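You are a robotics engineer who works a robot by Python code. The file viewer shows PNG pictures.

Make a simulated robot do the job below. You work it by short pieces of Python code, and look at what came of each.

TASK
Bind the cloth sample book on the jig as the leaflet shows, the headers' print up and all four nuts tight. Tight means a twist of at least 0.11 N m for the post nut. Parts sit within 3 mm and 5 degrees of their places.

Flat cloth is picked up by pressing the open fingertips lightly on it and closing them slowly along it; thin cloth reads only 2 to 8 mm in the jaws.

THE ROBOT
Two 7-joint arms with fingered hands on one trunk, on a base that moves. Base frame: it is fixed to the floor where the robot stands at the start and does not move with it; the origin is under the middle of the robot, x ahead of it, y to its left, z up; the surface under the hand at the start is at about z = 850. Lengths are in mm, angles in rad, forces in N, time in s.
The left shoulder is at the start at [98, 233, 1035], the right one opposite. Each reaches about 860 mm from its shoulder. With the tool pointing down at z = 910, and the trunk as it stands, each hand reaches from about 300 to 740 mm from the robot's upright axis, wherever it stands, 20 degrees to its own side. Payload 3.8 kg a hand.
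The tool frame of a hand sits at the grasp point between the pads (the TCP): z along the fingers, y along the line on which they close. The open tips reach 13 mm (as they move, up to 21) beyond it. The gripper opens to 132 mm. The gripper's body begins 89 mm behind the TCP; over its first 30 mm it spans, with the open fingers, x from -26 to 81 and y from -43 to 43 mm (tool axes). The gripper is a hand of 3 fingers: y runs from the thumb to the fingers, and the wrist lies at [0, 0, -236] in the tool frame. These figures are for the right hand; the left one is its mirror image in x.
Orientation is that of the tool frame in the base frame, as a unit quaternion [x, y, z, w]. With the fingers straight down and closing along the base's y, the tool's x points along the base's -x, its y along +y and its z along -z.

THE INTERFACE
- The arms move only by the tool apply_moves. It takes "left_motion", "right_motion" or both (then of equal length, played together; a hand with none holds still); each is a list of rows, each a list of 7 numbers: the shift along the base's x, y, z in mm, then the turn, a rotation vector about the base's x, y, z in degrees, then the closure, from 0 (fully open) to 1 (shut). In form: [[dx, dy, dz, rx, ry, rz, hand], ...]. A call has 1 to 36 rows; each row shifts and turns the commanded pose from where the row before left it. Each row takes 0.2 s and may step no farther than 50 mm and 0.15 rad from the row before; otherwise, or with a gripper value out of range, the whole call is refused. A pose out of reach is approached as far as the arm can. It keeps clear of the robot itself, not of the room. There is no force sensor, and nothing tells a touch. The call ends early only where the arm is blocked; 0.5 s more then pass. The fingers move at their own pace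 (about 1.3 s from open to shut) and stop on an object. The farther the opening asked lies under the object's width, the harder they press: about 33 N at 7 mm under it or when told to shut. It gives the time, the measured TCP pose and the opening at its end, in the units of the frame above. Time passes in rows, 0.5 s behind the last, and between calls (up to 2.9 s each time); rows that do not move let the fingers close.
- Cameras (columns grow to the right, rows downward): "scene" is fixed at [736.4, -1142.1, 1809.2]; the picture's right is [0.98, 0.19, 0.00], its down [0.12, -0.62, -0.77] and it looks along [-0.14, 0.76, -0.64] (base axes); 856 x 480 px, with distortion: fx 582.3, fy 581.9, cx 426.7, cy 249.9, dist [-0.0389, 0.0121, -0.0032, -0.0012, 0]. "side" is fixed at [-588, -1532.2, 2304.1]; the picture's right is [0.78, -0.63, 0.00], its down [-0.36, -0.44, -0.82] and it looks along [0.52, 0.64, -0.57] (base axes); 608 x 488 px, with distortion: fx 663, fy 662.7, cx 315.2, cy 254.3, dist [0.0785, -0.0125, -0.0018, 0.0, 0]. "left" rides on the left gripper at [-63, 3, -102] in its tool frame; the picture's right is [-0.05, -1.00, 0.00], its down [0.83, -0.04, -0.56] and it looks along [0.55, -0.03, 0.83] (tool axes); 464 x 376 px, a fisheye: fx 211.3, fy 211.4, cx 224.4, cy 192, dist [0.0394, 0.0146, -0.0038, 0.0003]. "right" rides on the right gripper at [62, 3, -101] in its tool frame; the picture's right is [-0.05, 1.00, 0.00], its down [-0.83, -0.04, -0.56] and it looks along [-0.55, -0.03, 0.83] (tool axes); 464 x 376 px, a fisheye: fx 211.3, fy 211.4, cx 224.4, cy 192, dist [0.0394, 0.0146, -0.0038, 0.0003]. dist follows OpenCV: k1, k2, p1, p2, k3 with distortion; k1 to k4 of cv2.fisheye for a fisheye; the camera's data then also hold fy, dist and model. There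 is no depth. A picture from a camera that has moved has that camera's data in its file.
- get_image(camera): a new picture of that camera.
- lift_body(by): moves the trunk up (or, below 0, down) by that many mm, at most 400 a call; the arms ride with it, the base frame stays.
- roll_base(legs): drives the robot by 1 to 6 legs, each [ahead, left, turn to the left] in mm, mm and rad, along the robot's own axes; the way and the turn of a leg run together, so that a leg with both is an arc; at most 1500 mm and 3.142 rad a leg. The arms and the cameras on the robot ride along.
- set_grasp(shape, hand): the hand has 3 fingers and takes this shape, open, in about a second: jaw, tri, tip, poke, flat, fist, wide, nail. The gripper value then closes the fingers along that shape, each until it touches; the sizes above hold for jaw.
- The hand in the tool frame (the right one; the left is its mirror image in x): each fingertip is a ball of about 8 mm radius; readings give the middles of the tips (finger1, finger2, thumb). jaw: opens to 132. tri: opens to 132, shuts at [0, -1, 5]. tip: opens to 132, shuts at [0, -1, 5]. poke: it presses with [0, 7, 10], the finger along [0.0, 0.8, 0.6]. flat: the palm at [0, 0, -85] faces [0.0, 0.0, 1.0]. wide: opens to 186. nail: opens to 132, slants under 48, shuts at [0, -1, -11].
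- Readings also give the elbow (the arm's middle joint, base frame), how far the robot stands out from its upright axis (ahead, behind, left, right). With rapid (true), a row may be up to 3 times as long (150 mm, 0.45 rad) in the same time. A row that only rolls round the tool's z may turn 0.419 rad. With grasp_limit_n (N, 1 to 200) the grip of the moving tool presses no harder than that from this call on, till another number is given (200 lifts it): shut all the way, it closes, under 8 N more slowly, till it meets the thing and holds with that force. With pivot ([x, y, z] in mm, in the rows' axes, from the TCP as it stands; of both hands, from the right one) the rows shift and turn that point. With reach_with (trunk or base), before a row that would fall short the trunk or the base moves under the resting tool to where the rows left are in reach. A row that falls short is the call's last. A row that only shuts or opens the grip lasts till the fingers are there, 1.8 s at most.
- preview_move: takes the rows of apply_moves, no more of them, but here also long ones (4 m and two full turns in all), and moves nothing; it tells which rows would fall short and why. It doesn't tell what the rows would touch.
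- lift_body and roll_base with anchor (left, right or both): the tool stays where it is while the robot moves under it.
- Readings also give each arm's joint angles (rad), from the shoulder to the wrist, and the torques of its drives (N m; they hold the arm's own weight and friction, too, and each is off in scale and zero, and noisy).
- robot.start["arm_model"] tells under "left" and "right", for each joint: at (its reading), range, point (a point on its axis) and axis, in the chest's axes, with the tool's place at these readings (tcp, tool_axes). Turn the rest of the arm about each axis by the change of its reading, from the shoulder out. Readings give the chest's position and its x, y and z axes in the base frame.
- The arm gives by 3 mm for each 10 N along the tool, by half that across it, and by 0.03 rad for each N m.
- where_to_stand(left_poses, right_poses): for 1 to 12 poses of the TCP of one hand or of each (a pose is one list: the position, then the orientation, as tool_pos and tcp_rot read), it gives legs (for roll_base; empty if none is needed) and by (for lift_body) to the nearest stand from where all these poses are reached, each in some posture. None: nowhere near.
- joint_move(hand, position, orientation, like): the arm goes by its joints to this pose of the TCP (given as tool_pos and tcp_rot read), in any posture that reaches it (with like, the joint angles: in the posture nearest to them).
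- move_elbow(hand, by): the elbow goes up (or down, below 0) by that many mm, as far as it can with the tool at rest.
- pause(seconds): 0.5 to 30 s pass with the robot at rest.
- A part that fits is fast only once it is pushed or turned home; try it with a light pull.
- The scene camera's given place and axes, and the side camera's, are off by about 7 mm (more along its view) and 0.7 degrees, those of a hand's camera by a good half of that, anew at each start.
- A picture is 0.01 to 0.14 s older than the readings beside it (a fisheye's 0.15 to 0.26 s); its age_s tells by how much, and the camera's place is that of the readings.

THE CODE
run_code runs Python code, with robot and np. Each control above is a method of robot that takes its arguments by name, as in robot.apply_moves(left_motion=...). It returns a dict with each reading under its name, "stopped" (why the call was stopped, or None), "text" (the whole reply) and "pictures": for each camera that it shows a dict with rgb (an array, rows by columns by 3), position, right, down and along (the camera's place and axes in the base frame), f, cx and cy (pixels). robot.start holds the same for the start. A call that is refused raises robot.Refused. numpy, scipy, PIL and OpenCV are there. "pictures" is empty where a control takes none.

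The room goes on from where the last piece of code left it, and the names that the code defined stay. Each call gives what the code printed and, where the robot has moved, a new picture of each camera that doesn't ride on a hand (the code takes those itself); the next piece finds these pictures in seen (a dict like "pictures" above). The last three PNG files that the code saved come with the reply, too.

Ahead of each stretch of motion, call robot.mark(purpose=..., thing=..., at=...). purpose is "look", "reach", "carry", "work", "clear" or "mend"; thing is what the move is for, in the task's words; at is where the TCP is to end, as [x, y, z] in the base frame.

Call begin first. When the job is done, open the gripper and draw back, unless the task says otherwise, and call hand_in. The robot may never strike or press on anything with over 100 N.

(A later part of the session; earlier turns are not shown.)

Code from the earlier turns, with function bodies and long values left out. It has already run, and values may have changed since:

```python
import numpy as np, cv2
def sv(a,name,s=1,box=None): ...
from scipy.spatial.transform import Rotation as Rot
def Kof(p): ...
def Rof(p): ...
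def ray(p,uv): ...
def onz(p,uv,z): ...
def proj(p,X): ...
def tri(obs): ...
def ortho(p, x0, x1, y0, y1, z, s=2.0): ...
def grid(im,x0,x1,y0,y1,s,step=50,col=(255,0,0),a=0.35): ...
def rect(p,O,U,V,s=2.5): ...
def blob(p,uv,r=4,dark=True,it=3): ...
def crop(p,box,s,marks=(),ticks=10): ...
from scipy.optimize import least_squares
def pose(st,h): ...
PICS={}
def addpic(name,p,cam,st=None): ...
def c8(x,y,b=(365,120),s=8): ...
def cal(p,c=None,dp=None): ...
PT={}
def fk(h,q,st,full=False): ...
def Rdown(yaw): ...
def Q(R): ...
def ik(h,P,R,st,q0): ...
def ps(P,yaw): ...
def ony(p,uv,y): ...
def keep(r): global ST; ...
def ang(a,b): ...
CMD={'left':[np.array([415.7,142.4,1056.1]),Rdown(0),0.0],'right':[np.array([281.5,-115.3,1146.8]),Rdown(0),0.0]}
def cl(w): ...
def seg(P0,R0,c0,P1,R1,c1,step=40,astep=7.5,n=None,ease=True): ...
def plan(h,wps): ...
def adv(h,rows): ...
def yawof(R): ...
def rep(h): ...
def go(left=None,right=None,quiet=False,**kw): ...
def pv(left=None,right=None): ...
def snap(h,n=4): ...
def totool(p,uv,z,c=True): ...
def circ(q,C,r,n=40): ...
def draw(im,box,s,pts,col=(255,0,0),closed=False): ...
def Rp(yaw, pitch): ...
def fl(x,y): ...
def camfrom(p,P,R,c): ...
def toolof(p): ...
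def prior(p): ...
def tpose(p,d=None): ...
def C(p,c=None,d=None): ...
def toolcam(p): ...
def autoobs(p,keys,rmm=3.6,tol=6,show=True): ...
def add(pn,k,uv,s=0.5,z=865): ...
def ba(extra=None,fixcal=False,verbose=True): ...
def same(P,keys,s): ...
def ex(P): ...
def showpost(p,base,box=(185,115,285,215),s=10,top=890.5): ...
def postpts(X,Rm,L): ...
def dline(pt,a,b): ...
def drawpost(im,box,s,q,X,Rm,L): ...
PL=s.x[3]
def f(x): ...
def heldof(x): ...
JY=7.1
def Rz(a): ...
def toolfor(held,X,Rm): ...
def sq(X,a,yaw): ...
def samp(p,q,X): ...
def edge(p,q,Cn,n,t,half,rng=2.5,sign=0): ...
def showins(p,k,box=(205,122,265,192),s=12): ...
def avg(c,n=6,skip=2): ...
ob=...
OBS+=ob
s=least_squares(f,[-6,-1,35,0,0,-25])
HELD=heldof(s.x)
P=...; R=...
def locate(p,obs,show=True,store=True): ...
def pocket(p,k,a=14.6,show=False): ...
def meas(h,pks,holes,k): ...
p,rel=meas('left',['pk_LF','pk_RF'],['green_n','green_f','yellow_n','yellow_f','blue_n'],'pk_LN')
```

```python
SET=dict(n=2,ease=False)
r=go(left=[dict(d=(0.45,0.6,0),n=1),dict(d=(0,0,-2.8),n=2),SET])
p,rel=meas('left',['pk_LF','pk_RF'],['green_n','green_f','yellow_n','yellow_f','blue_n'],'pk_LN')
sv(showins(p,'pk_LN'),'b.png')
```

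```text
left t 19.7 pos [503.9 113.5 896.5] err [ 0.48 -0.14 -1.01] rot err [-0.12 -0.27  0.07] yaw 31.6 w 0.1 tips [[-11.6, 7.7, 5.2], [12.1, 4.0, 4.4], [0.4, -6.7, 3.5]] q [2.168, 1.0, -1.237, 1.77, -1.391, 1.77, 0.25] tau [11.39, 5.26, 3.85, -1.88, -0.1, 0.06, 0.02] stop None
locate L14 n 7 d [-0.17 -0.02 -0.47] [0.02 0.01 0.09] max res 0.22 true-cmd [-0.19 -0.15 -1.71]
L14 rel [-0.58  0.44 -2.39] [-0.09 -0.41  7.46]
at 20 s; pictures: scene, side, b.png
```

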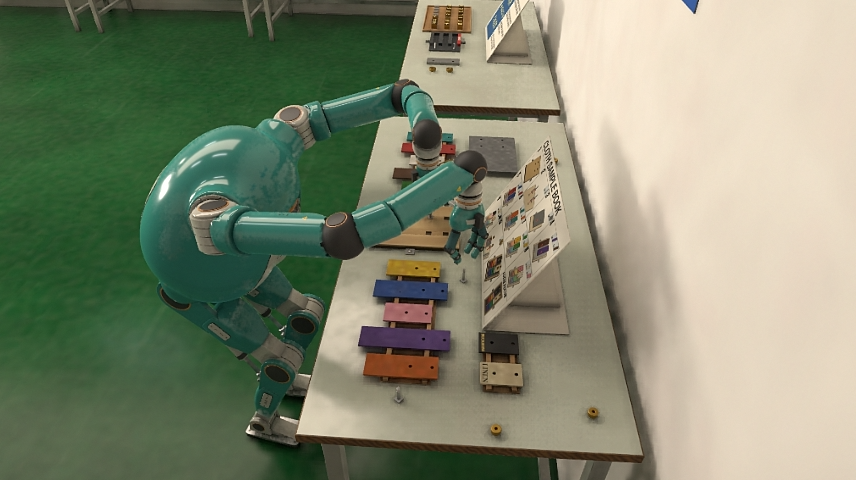

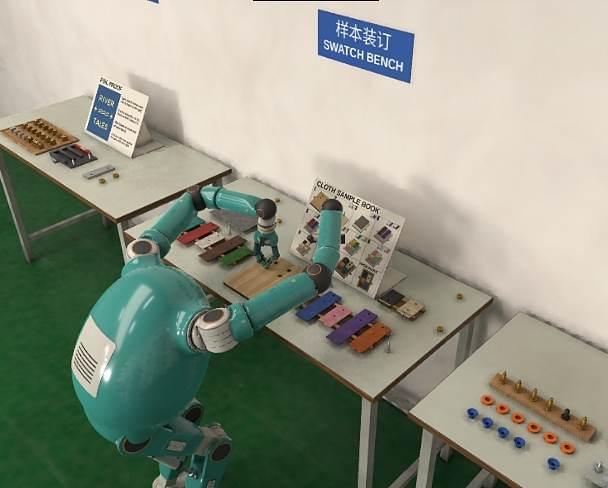

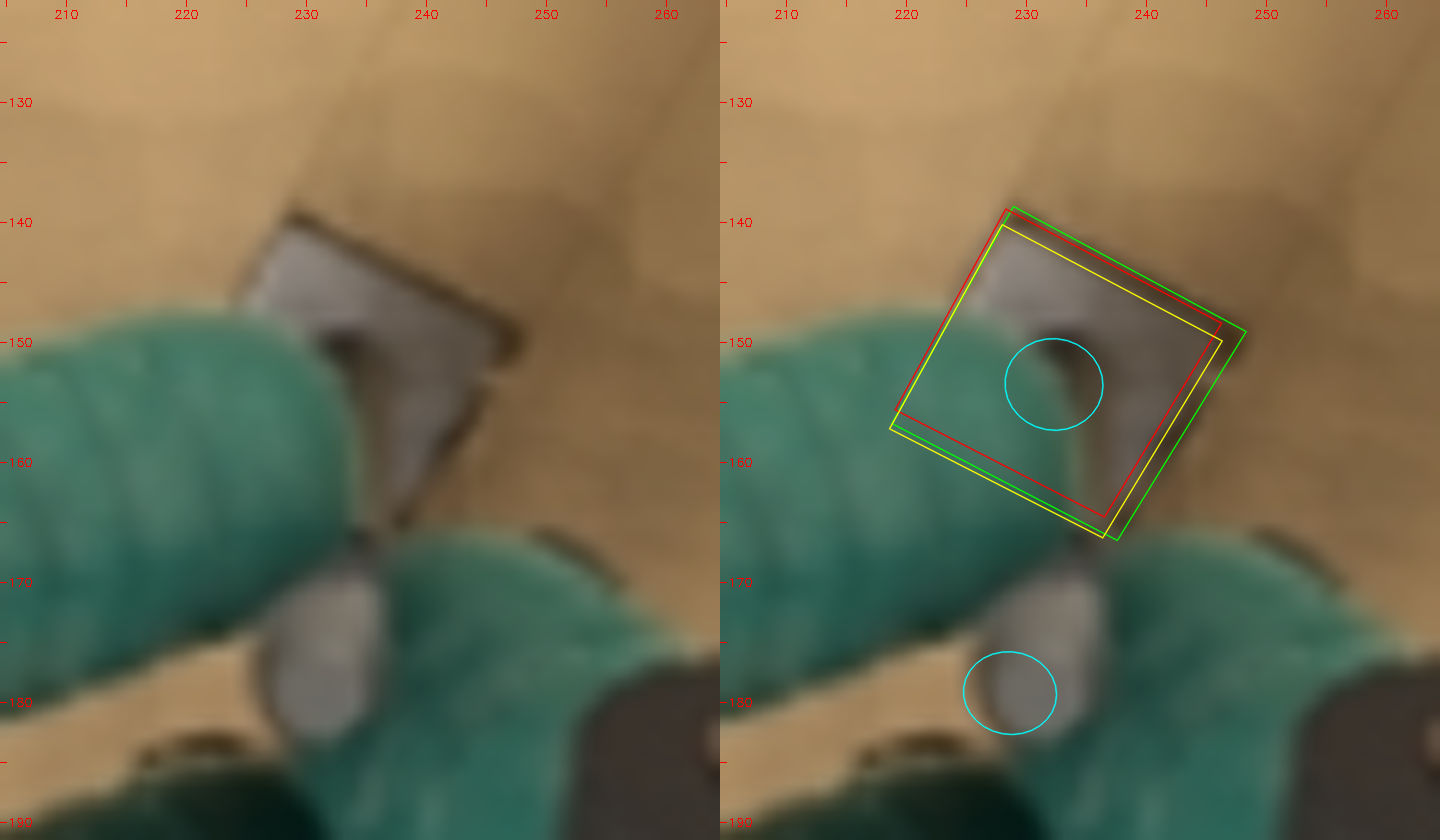

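```python
r=go(left=[dict(d=(0.3,-0.3,-1.5),n=1),dict(n=1)],quiet=True)
robot.mark(purpose='clear',thing='post',at=[505,113,935])
r=go(left=[dict(c=cl(16),n=1),dict(n=1)])
p=snap('left',4); sv(showins(p,'pk_LN'),'a.png')
r=go(left=[dict(d=(0,0,38),n=3,c=cl(24)),SET])
p=snap('left',4); ob=sum([pocket(p,j) for j in ['pk_LF','pk_RF','pk_RN']],[])+autoobs(p,['green_n','green_f','yellow_n','yellow_f','blue_n'],tol=3,show=False); locate(p,ob)
box=(205,115,265,185); im0=crop(p,box,12,ticks=5); im=im0.copy(); draw(im,box,12,proj(C(p),sq(PT['pk_LN'],14.7,JY)),(0,255,0),True); drawpost(im,box,12,C(p),PT['pk_LN']-[0,0,3.3],Rz(JY),PL); sv(np.hstack([im0,im]),'b.png')
```

```text
left t 21.7 pos [503.4 112.5 894.1] err [-0.32 -0.84 -1.91] rot err [-0.12 -0.27  0.07] yaw 31.6 w 16.6 tips [[-12.1, 16.0, 3.9], [12.0, 15.8, 5.1], [-0.2, -17.1, 3.7]] q [2.164, 0.997, -1.239, 1.766, -1.395, 1.768, 0.25] tau [11.39, 4.94, 3.93, -1.63, -0.06, 0.05, 0.04] stop None
left t 23.1 pos [504.  112.3 932.3] err [ 0.28 -1.04 -1.71] rot err [ 0.1  -0.21  0.08] yaw 31.6 w 24.3 tips [[-11.8, 19.9, 4.8], [12.2, 19.5, 5.2], [-0.6, -21.0, 4.0]] q [2.264, 1.007, -1.276, 1.723, -1.319, 1.789, 0.222] tau [11.5, 3.87, 4.1, -2.22, -0.09, 0.15, -0.06] stop None
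drop yellow_n 2.549488505465968
locate L16 n 7 d [ 0.57 -0.13  0.43] [-0.09 -0.03  0.11] max res 0.23 true-cmd [ 0.71 -0.33 -0.64]
at 23 s; pictures: scene, side, a.png, b.png
```

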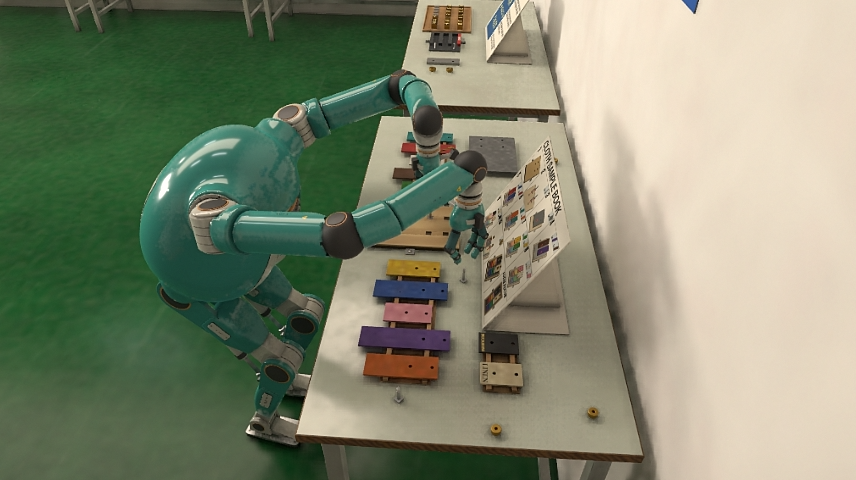

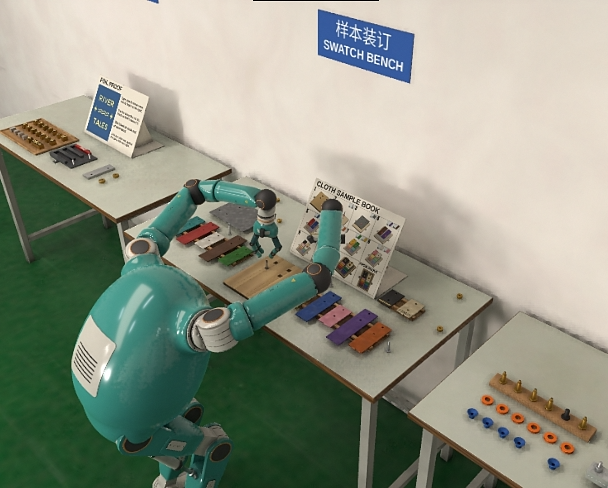

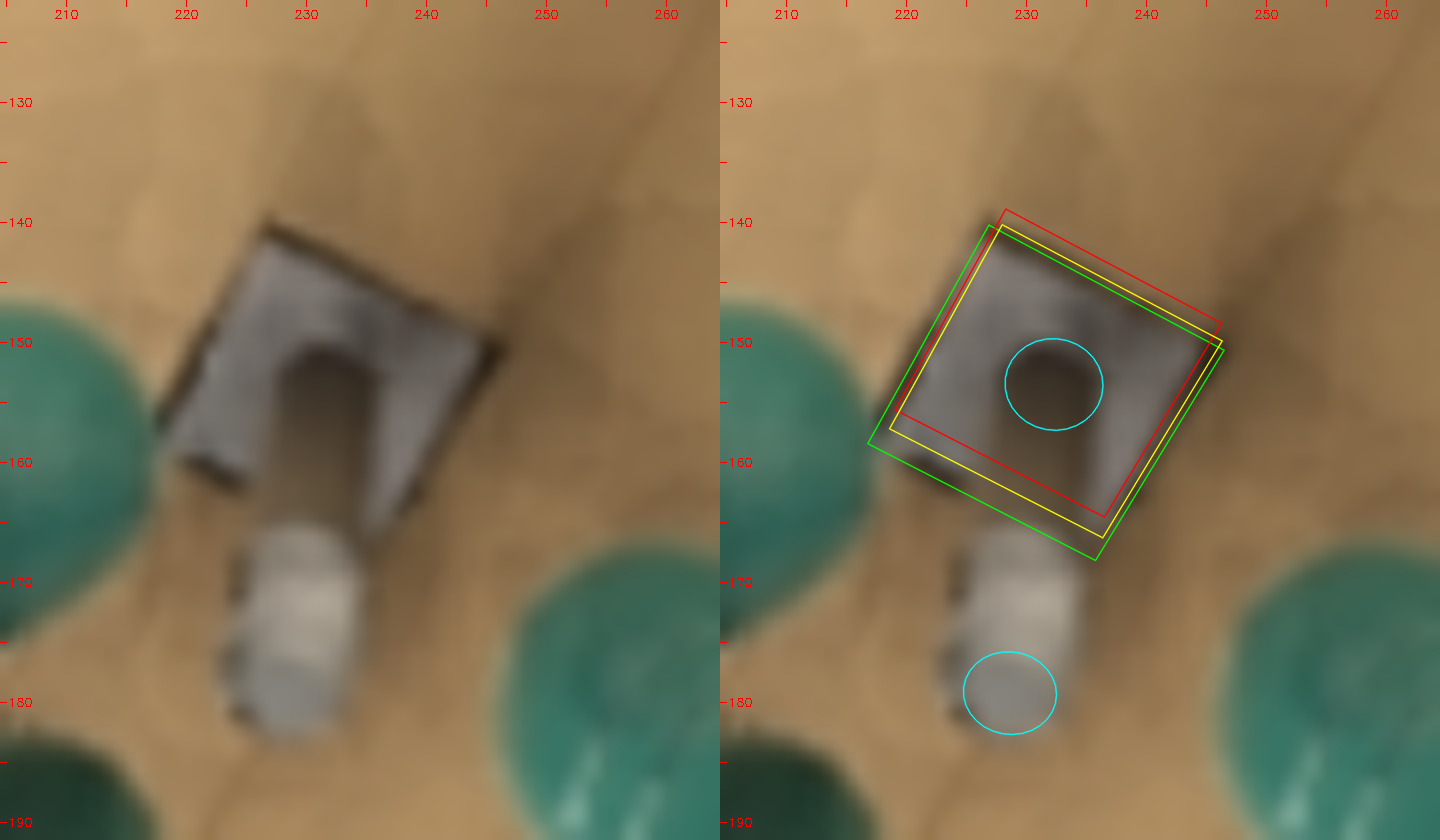

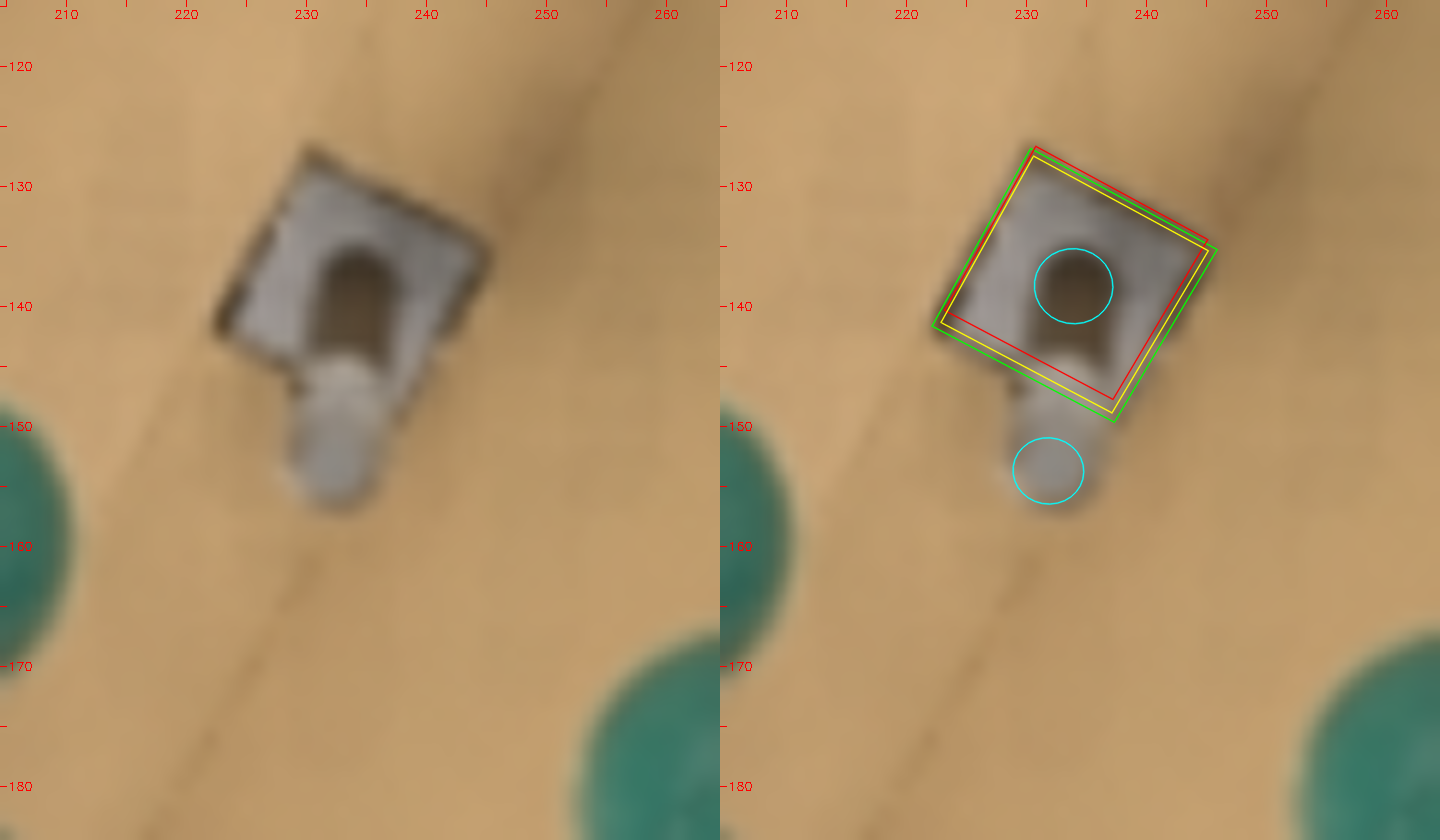

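```python
print('axis at ball height',HELD[0]+HELD[1][:,2]*29.6)
ba(ex,verbose=3)
p=PICS['R5']; P,R=tpose(p)
c=onz(C(p),[(218.5,132.3),(233.3,132),(233.3,144.8),(219,145)],PT['C_base'][2]); print([ang(c[i],c[(i+1)%4]) for i in range(4)],c.mean(0),PT['C_base'])
ZT=PT['A_base'][2]-3; print('table',ZT)
tgt=np.r_[PT['C_base'][:2],ZT+35]-R@np.array([6,0,0]); d=tgt-P; print(P,tgt,d)
tl=np.r_[PT['B_base'][:2],928]-Rdown(31.6)@np.array([-6,0,0])
robot.mark(purpose='reach',thing='post',at=tgt.tolist())
r=go(left=[dict(P=(CMD['left'][0]+tl)/2+[0,0,15],R=Rdown(31.6),ease=False),dict(P=tl),SET],
     right=[dict(d=d*[1,1,0.3],n=3,c=cl(13),ease=False),dict(d=d*[0,0,0.7],n=4),SET])
pl=snap('left',4); pr=snap('right',4)
locate(pr,autoobs(pr,['yellow_n','yellow_f','blue_n','blue_f','pink_n','pink_f'],tol=3,show=False))
locate(pl,autoobs(pl,['white_n','white_f','brown_n','brown_f','red_n','red_f','green_f','teal_f'],tol=4,show=False))
print(pl['name'],pr['name'])
sv(np.hstack([showpost(pl,PT['B_base'],s=7),showpost(pr,PT['C_base'],box=(175,115,275,215),s=7)]),'a.png'); sv(pl['rgb'],'b.png',2.5)
```

```text
axis at ball height [-5.65  0.8   5.16]
cost 142.3 ext 0.39
scene [-0.68 -1.14 -0.36] [-0.24  0.09 -0.54] +- [3.33 2.24 3.08] [0.08 0.13 0.16]
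left [-3.21 -0.9   1.89] [-0.41 -0.25 -0.23] +- [0.35 0.41 0.67] [0.11 0.08 0.07]
right [  0.34   1.53 -11.29] [-0.02 -0.   -0.09] +- [0.41 0.46 0.62] [0.12 0.09 0.08]
L13 n7 rms 0.07 worst blue_n [ 0.12 -0.21] true-read [0.68 0.12 0.35] true-cam [-0.7  -1.14 -1.83] rot [0.02 0.01 0.06]
L14 n7 rms 0.04 worst pk_RF [-0.08  0.03] true-read [-0.66  0.12 -0.82] true-cam [ 0.32  0.13 -0.35] rot [0.01 0.01 0.01]
L16 n7 rms 0.09 worst yellow_f [-0.02  0.26] true-read [0.4  0.84 0.91] true-cam [ 0.67 -0.83 -0.37] rot [-0.09 -0.03  0.03]
[(np.float64(50.519621094172976), np.float64(13.959115309054104)), (np.float64(-39.78067905210764), np.float64(13.04155374826143)), (np.float64(-129.84151318410036), np.float64(13.861559854495088)), (np.float64(140.64999977977772), np.float64(12.954039571922918))] [ 632.72 -102.55  853.49] [ 632.56 -102.64  853.49]
table 850.5014893212234
[ 631.09 -103.18  935.33] [ 637.29 -106.33  885.52] [  6.2   -3.15 -49.81]
left t 25.3 pos [532.5 408.2 926.5] err [-0.21 -2.1  -1.5 ] rot err [-0.16 -0.28 -0.02] yaw 31.6 w 24.3 tips [[-11.8, 19.9, 4.8], [12.2, 19.5, 5.2], [-0.6, -21.0, 4.0]] q [2.016, 1.602, -1.206, 1.538, -1.356, 1.754, -0.583] tau [8.73, 4.78, 3.88, -1.2, -0.17, -0.05, 0.01] stop None
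right t 25.3 pos [ 636.6 -108.8  885.9] err [ 0.4  -2.65  0.71] rot err [-0.25 -0.03  0.08] yaw -37.9 w 14.1 tips [[11.7, 14.0, 4.9], [-12.3, 13.6, 4.9], [-0.4, -14.3, 3.7]] q [2.152, 0.775, -1.25, 1.094, 1.639, -1.721, -0.099] tau [18.55, 3.86, 5.28, -0.43, 0.04, -0.1, 0.04] stop None
locate R18 n 6 d [ 0.3  -0.37  0.26] [ 0.02 -0.01  0.05] max res 0.28 true-cmd [ 2.03 -1.57  0.6 ]
drop green_f 6.699183008034282
drop brown_f 4.594106932933961
drop white_f 4.882658241815775
drop white_n 2.3039471403143796
locate L17 n 4 d [ 0.07  0.14 -0.36] [-0.05 -0.01 -0.  ] max res 0.39 true-cmd [ 0.53 -1.11 -1.48]
L17 R18
at 25 s; pictures: scene, side, a.png, b.png
```

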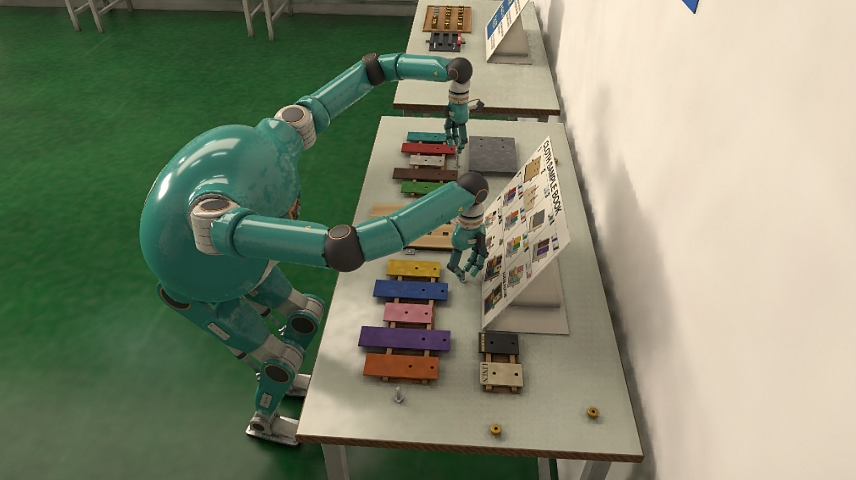

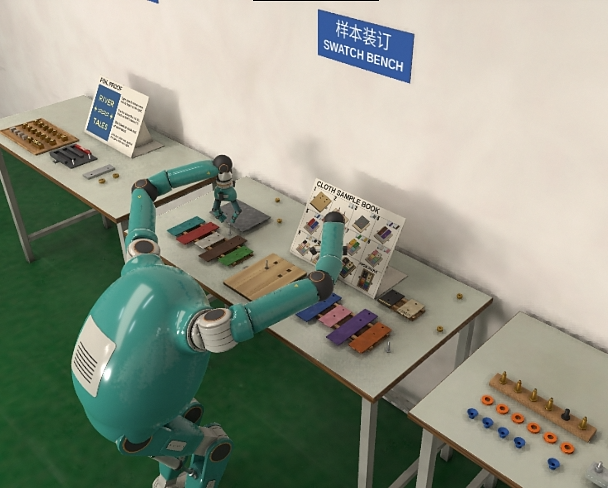

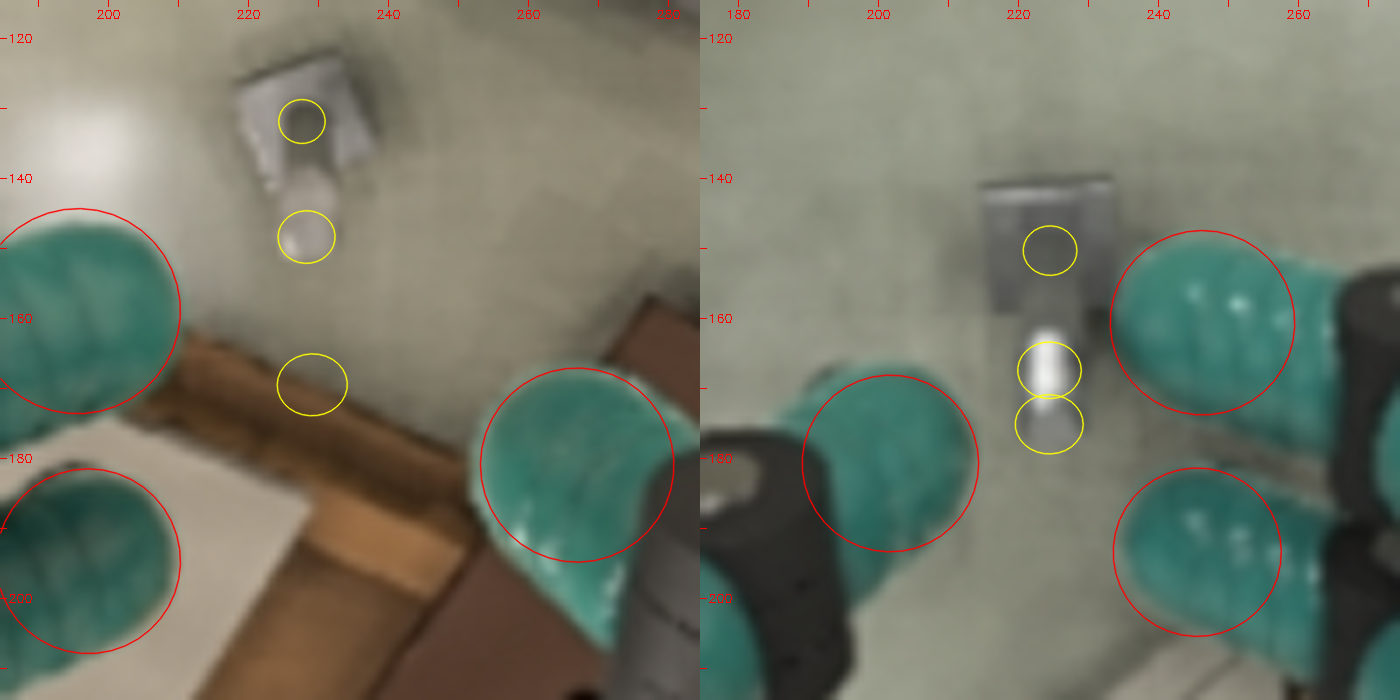

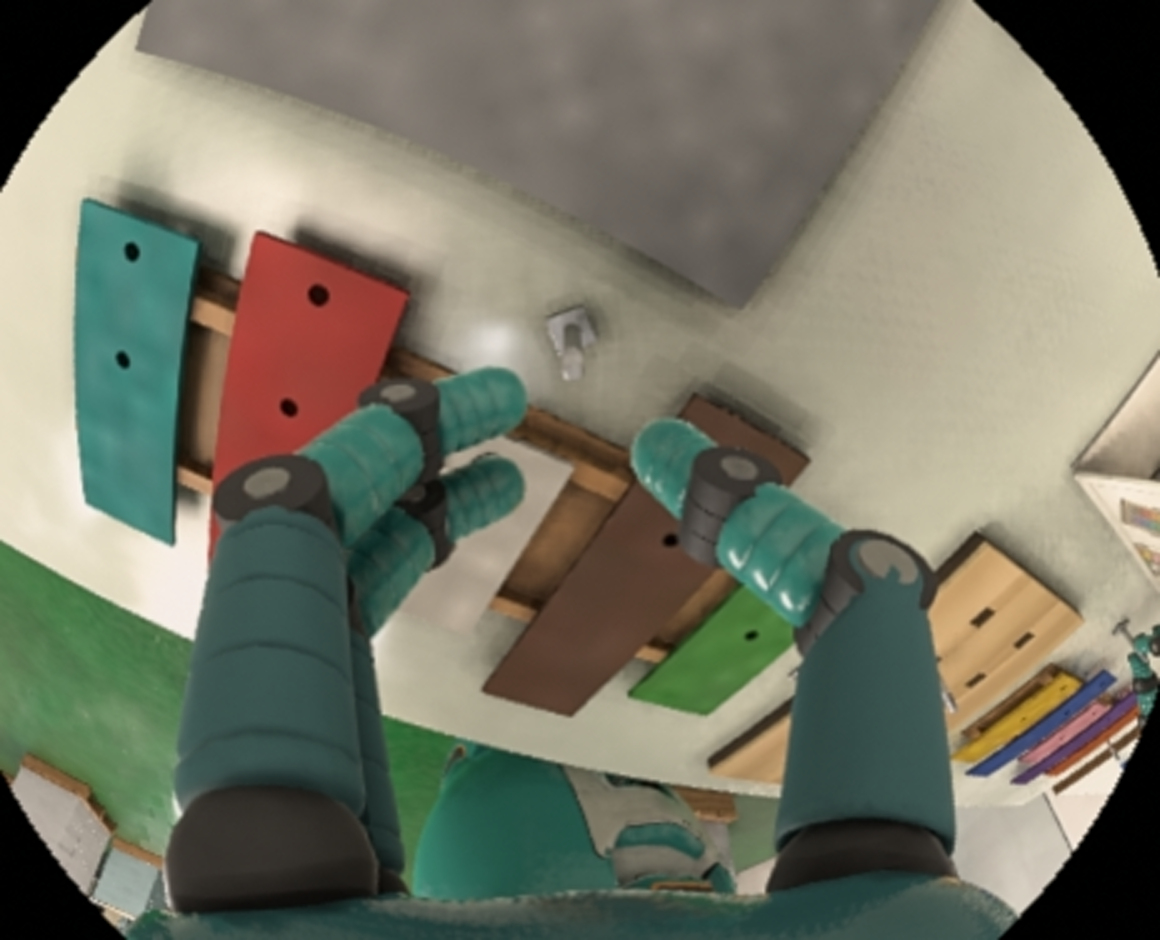

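```python
P,R=tpose(pr); print('C in tool',R.T@(np.r_[PT['C_base'][:2],P[2]-5]-P)); dr=np.r_[PT['C_base'][:2],ZT+35]-R@np.array([6,0.2,0])-P
P,R=tpose(pl); c=onz(C(pl),[(218.2,127.7),(233.3,122.6),(238.6,136),(223.3,142.3)],PT['B_base'][2]); print([ang(c[i],c[(i+1)%4]) for i in range(4)],c.mean(0),PT['B_base'])
dl=np.r_[c.mean(0)[:2],ZT+35]-R@np.array([-6,0.2,0])-P; print(dl,dr)
robot.mark(purpose='reach',thing='post',at=(P+dl).tolist())
r=go(left=[dict(d=dl*[1,1,0.3],n=2,c=cl(13),ease=False),dict(d=dl*[0,0,0.7],n=3),SET],right=[dict(d=dr,n=2)])
pl=snap('left',4); pr=snap('right',4)
locate(pr,autoobs(pr,['yellow_n','yellow_f','blue_n','blue_f','pink_n','pink_f'],tol=3,show=False))
locate(pl,autoobs(pl,['brown_n','red_n','red_f','teal_n','teal_f','green_n'],tol=4,show=False))
PT['B_base']=c.mean(0)
for pp,k in((pl,'B_base'),(pr,'C_base')):
    P,R=tpose(pp); print(k,'in tool',R.T@(np.r_[PT[k][:2],P[2]-5]-P),P[2]-ZT)
sv(np.hstack([showpost(pl,PT['B_base'],s=7),showpost(pr,PT['C_base'],box=(175,115,275,215),s=7)]),'a.png')
```

```text
C in tool [7.61 0.53 4.97]
[(np.float64(-35.845295017302746), np.float64(13.329777588963177)), (np.float64(-123.66264690946515), np.float64(12.72139735899476)), (np.float64(148.65947938313408), np.float64(14.287164091136479)), (np.float64(52.37955940794487), np.float64(13.84095515828655))] [537.91 412.78 853.49] [537.82 413.45 853.49]
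[ -0.35   0.27 -41.02] [-1.06  1.23 -0.27]
left t 27.0 pos [532.8 409.2 886.1] err [ 0.44 -1.38 -0.88] rot err [-0.05 -0.25 -0.02] yaw 31.6 w 12.3 tips [[-11.9, 14.0, 4.9], [12.2, 14.4, 4.8], [0.3, -15.1, 3.8]] q [1.932, 1.613, -1.222, 1.587, -1.372, 1.653, -0.572] tau [8.06, 6.73, 3.84, -1.09, -0.04, -0.04, 0.01] stop None
right t 27.0 pos [ 634.6 -105.8  885.7] err [-0.54 -0.88  0.78] rot err [-0.25 -0.03  0.08] yaw -37.9 w 14.1 tips [[11.7, 14.0, 4.9], [-12.3, 13.6, 4.9], [-0.4, -14.3, 3.7]] q [2.152, 0.773, -1.248, 1.101, 1.639, -1.723, -0.093] tau [18.26, 3.92, 5.27, -0.27, 0.0, -0.06, 0.04] stop None
locate R20 n 6 d [ 1.63 -0.17  0.33] [ 0.03 -0.01  0.06] max res 0.36 true-cmd [ 1.58 -1.15  0.84]
locate L19 n 6 d [ 0.21 -0.07 -0.61] [-0.03  0.    0.04] max res 0.63 true-cmd [ 0.87 -1.03 -1.32]
B_base in tool [-5.66  0.32  5.01] 35.15774885623625
C_base in tool [5.41 0.16 4.98] 35.26217990582791
at 27 s; pictures: scene, side, a.png
```

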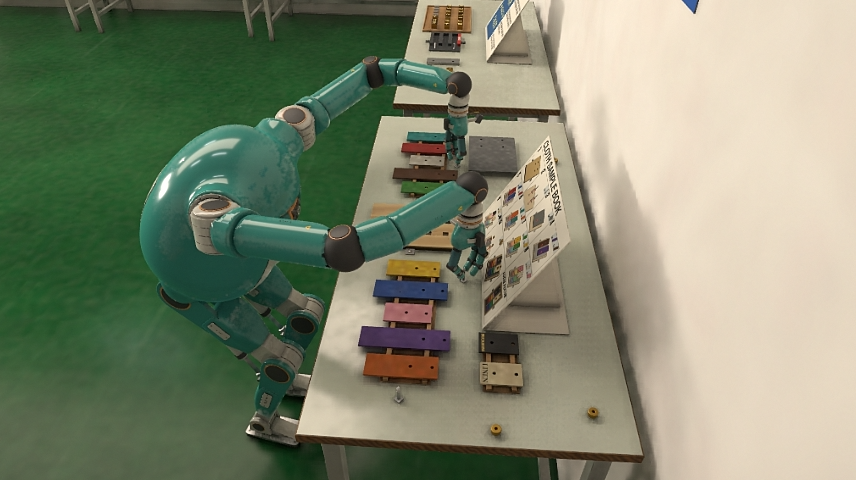

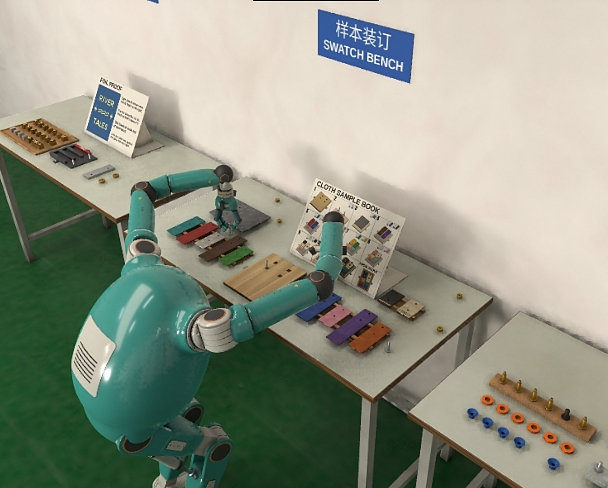

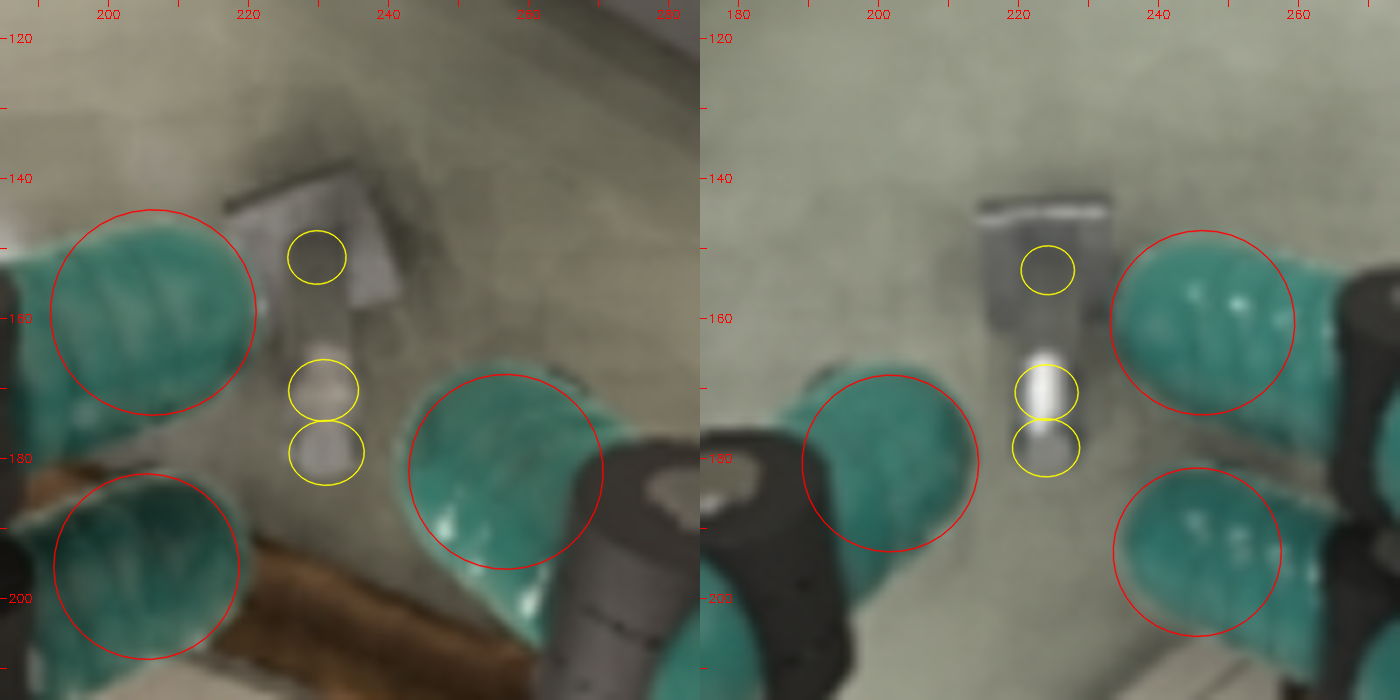

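```python
r=go(left=[dict(c=1.0,n=1)],right=[dict(c=1.0,n=1)],grasp_limit_n=4,quiet=True)
r=keep(robot.pause(seconds=0.6)); rep('left'); rep('right')
pl=snap('left',4); pr=snap('right',4)
sv(np.hstack([showpost(pl,PT['B_base'],s=7),showpost(pr,PT['C_base'],box=(175,115,275,215),s=7)]),'a.png')
```

```text
left t 29.1 pos [532.7 408.3 885.4] err [ 0.34 -2.28 -1.58] rot err [-0.13 -0.39 -0.02] yaw 31.6 w 0.0 tips [[-11.5, 7.2, 5.9], [11.7, 2.7, 4.2], [0.2, -6.6, 3.9]] q [1.932, 1.613, -1.222, 1.587, -1.372, 1.653, -0.572] tau [7.79, 6.08, 3.73, -1.34, -0.06, -0.01, 0.08] stop None
right t 29.1 pos [ 634.6 -105.9  886. ] err [-0.54 -0.98  1.08] rot err [-0.25 -0.03  0.08] yaw -37.9 w 0.1 tips [[12.3, 7.4, 5.8], [-12.2, 5.4, 4.5], [0.1, -7.1, 4.5]] q [2.152, 0.773, -1.248, 1.101, 1.639, -1.723, -0.093] tau [17.72, 3.66, 5.16, -0.28, 0.04, -0.04, 0.04] stop None
at 29 s; pictures: scene, side, a.png
```

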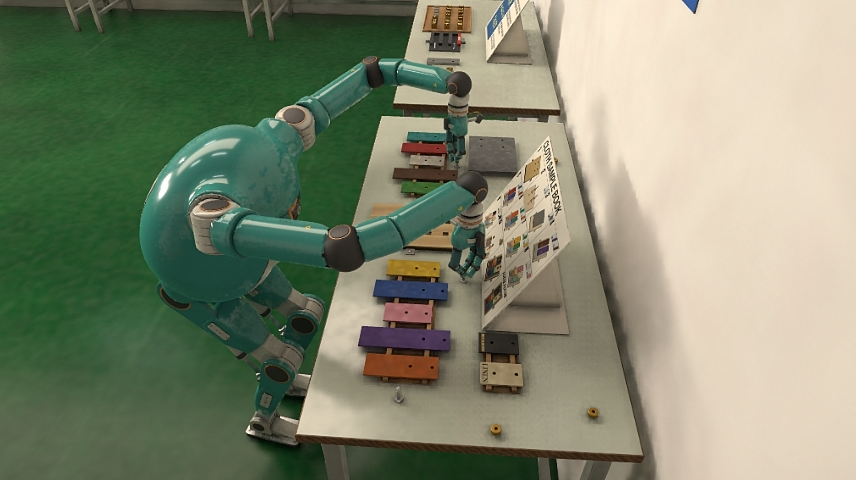

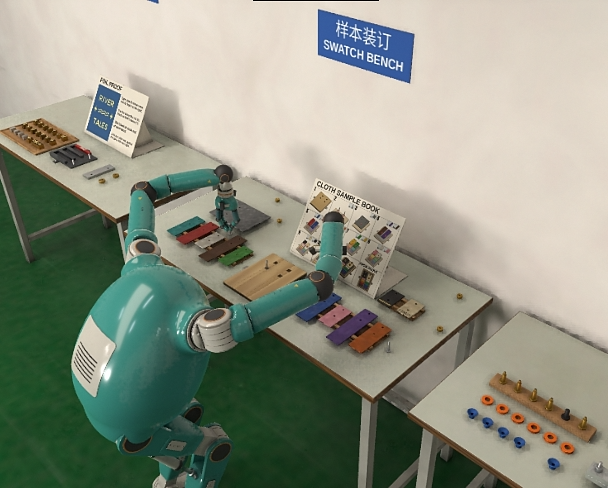

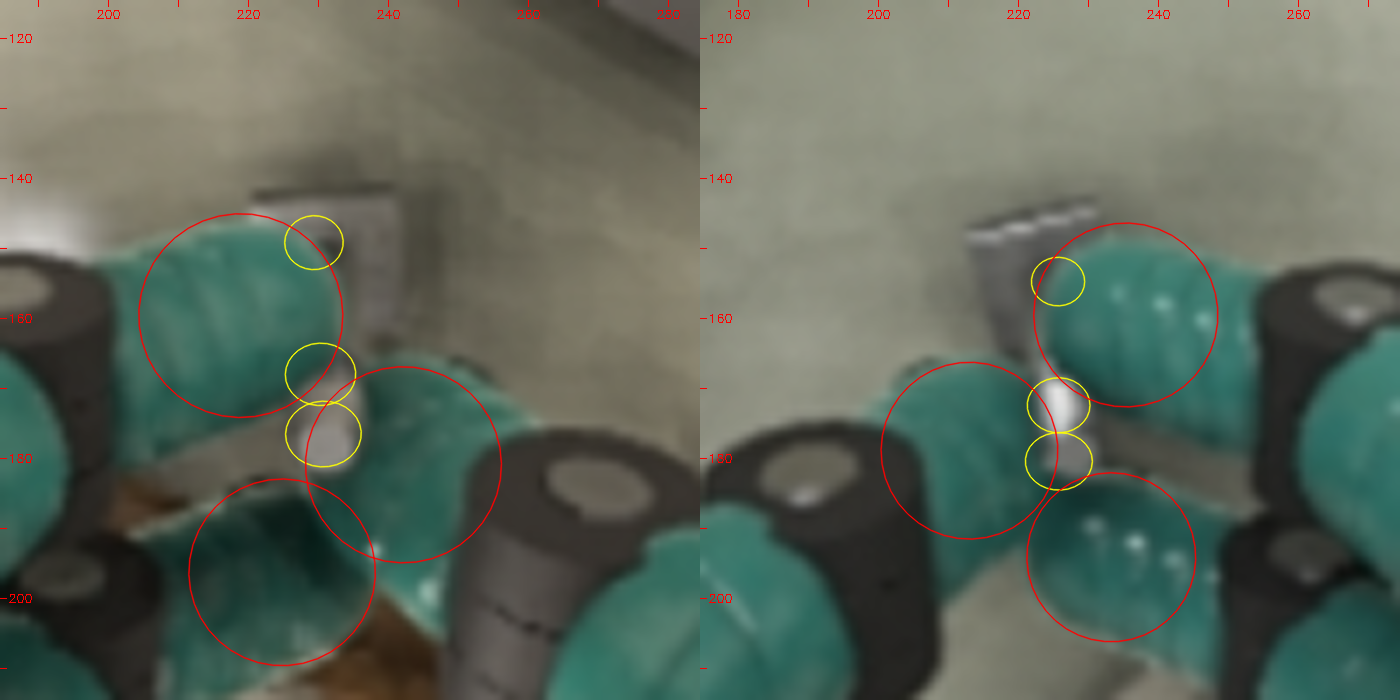

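```python
robot.mark(purpose='carry',thing='post',at=[548,122,899])
r=go(left=[dict(d=(0,0,12),n=2),dict(d=(0,-8,22),n=1),dict(P=(546,215,925),R=Rdown(10),step=35),SET],right=[dict(d=(0,0,12),n=2),dict(d=(-8,0,28),n=2)])
pl=snap('left',6); pr=snap('right',6); print(pl['name'],pr['name'])
sv(np.hstack([crop(pl,(205,125,265,195),12,ticks=5),crop(pr,(195,125,255,195),12,ticks=5)]),'a.png'); sv(pl['rgb'],'b.png',2.5)
```

```text
left t 31.6 pos [544.2 213.5 923.2] err [-1.8 -1.5 -1.8] rot err [ 0.24 -0.09  0.1 ] yaw 10.1 w 0.0 tips [[-12.1, 7.8, 5.8], [11.7, 2.7, 4.2], [0.2, -6.6, 3.9]] q [2.138, 1.236, -1.225, 1.648, -1.347, 1.745, -0.468] tau [10.91, 5.34, 4.1, -1.6, 0.02, -0.09, -0.08] stop None
right t 31.6 pos [ 628.6 -105.7  924. ] err [ 1.46 -0.78 -0.92] rot err [-0.25 -0.03  0.08] yaw -37.9 w 0.1 tips [[12.3, 7.4, 5.8], [-12.2, 5.4, 4.5], [0.1, -7.1, 4.5]] q [2.21, 0.785, -1.218, 1.105, 1.663, -1.794, -0.079] tau [18.44, 3.98, 5.36, -0.27, 0.01, -0.06, 0.04] stop None
L23 R24
at 32 s; pictures: scene, side, a.png, b.png
```

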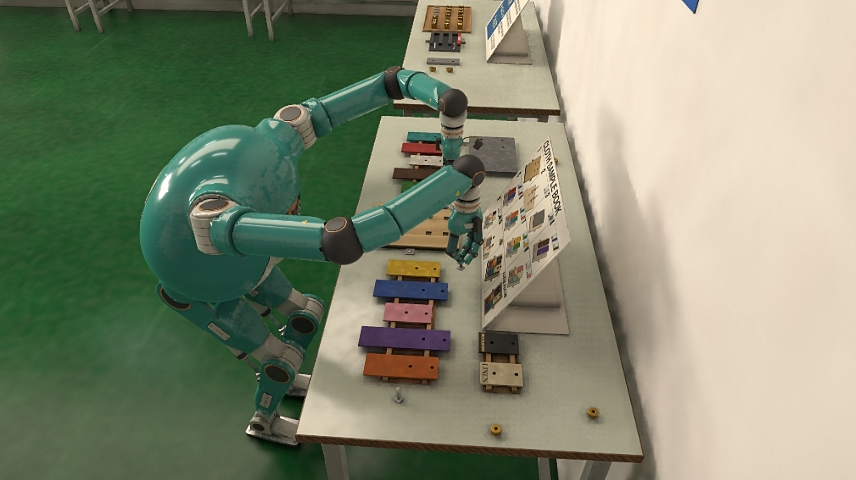

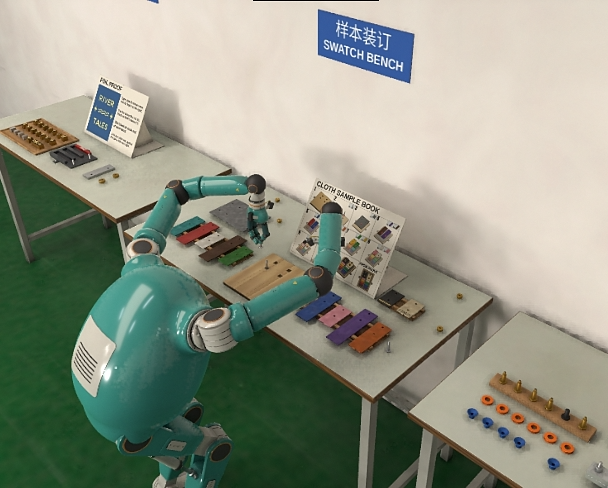

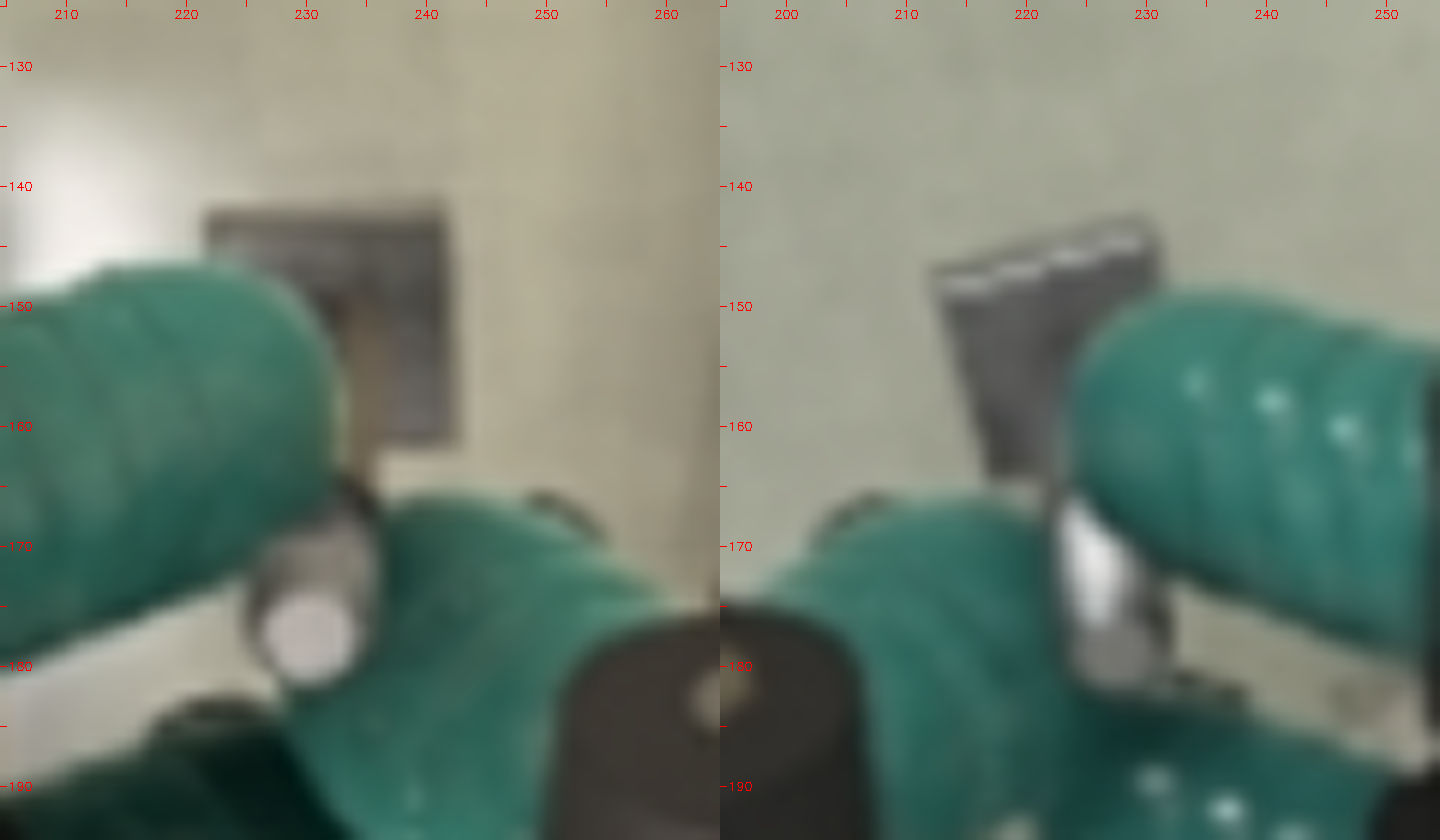

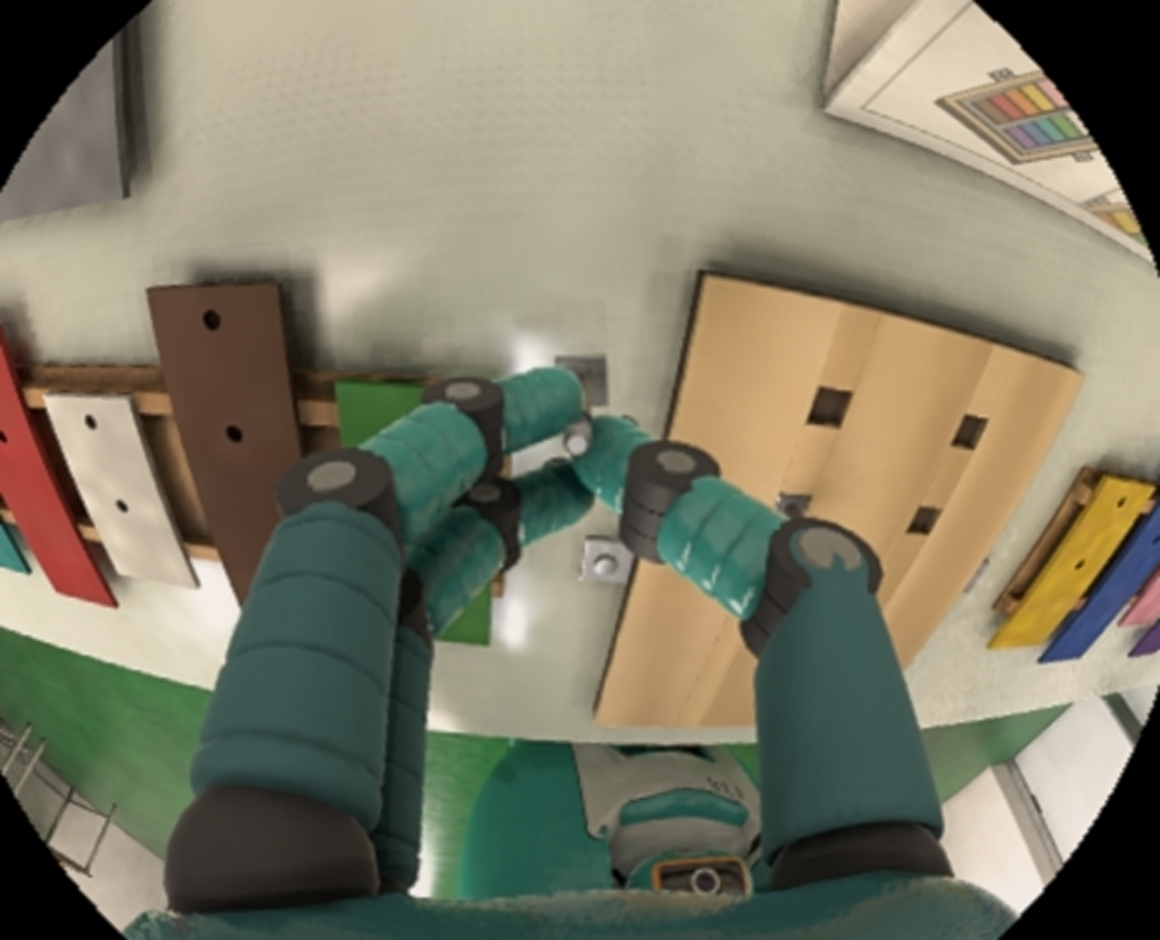

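```python
B0s={'left':np.diag([-1.,1,-1]),'right':np.diag([1.,-1,-1])}
def fitpost(p,pts,tip,z0=34.8):
    q=toolcam(p); B=B0s[p['cam']]
    def H(x): return (np.array(x[:3]),Rot.from_rotvec([x[3],x[4],0],degrees=True).as_matrix()@B@Rot.from_euler('z',x[5],degrees=True).as_matrix())
    def f(x):
        b,t,tp=postpts(*H(x),PL); b=proj(q,b);t=proj(q,t); d={'b':b,'t':t}
        return np.r_[np.concatenate([d[k[0]][int(k[1])]-v for k,v in pts.items()]),proj(q,tp)[0]-tip,(x[2]-z0)/0.7]
    s=least_squares(f,[0,0,35,0,0,0]); print('post in hand',s.x,'res',s.fun); return H(s.x)
locate(pl,sum([pocket(pl,j) for j in ['pk_LF','pk_RF','pk_RN']],[])+autoobs(pl,['brown_n','brown_f','white_n','white_f','yellow_n','yellow_f'],tol=3,show=False))
HL=fitpost(pl,dict(b0=(221.5,141.8),b1=(241.7,141.2),t2=(242.9,161.8)),(230.3,177.6))
HR=fitpost(pr,dict(b0=(212,146.3),b1=(230.3,141.8),t3=(217,165)),(227.3,178.6))
o=[]
for pp,H,box in((pl,HL,(205,125,265,195)),(pr,HR,(195,125,255,195))):
    im=crop(pp,box,12,ticks=5); drawpost(im,box,12,toolcam(pp),*H,PL); o.append(im)
sv(np.hstack(o),'a.png')
HELD=HL
P,R=toolfor(HELD,PT['pk_LF']+[0,0,4],Rz(JY)); print(P,yawof(R),R[:,2])
P=P+[0,0.7,1.4]
r=go(left=[dict(P=P+[0,10,10],R=R,step=35),dict(P=P,n=2),SET])
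LH=['green_n','green_f','yellow_n','yellow_f','blue_n']
p,rel=meas('left',['pk_RN','pk_RF'],LH,'pk_LF')
sv(showins(p,'pk_LF'),'b.png'); sv(p['rgb'],'c.png',2)
```

```text
locate L23 n 9 d [-0.45  0.54 -1.56] [ 0.02 -0.    0.03] max res 0.19 true-cmd [-0.95 -0.96 -2.91]
post in hand [-4.73 -1.38 34.8   3.15  3.37  7.07] res [-0.04  0.2   0.23 -0.1  -0.19 -0.1  -0.01 -0.   -0.01]
post in hand [ 4.86 -0.38 34.77  3.52 -1.3  11.09] res [ 0.04  0.27 -0.02  0.1  -0.02 -0.37  0.   -0.02 -0.04]
[546.38 122.37 902.53] 0.11979880919911892 [ 0.06  0.05 -1.  ]
left t 33.4 pos [546.3 122.3 903. ] err [-0.08 -0.77 -0.93] rot err [-0.06 -0.19  0.2 ] yaw 0.3 w 0.0 tips [[-11.4, 6.4, 6.1], [11.7, 2.7, 4.2], [0.2, -6.6, 3.9]] q [2.166, 1.005, -1.248, 1.655, -1.449, 1.724, -0.422] tau [11.34, 3.63, 3.76, -1.46, -0.17, -0.07, 0.06] stop None
pk_RN [0.18 0.07 0.  ] size 12.26 14.77 False
locate L25 n 5 d [ 0.52 -0.53 -0.75] [ 0.06 -0.01  0.  ] max res 0.18 true-cmd [ 0.61 -0.66 -1.94]
L25 rel [0.71 0.09 3.48] [ 0.03 -0.17  7.29]
at 33 s; pictures: scene, side, a.png, b.png, c.png
```

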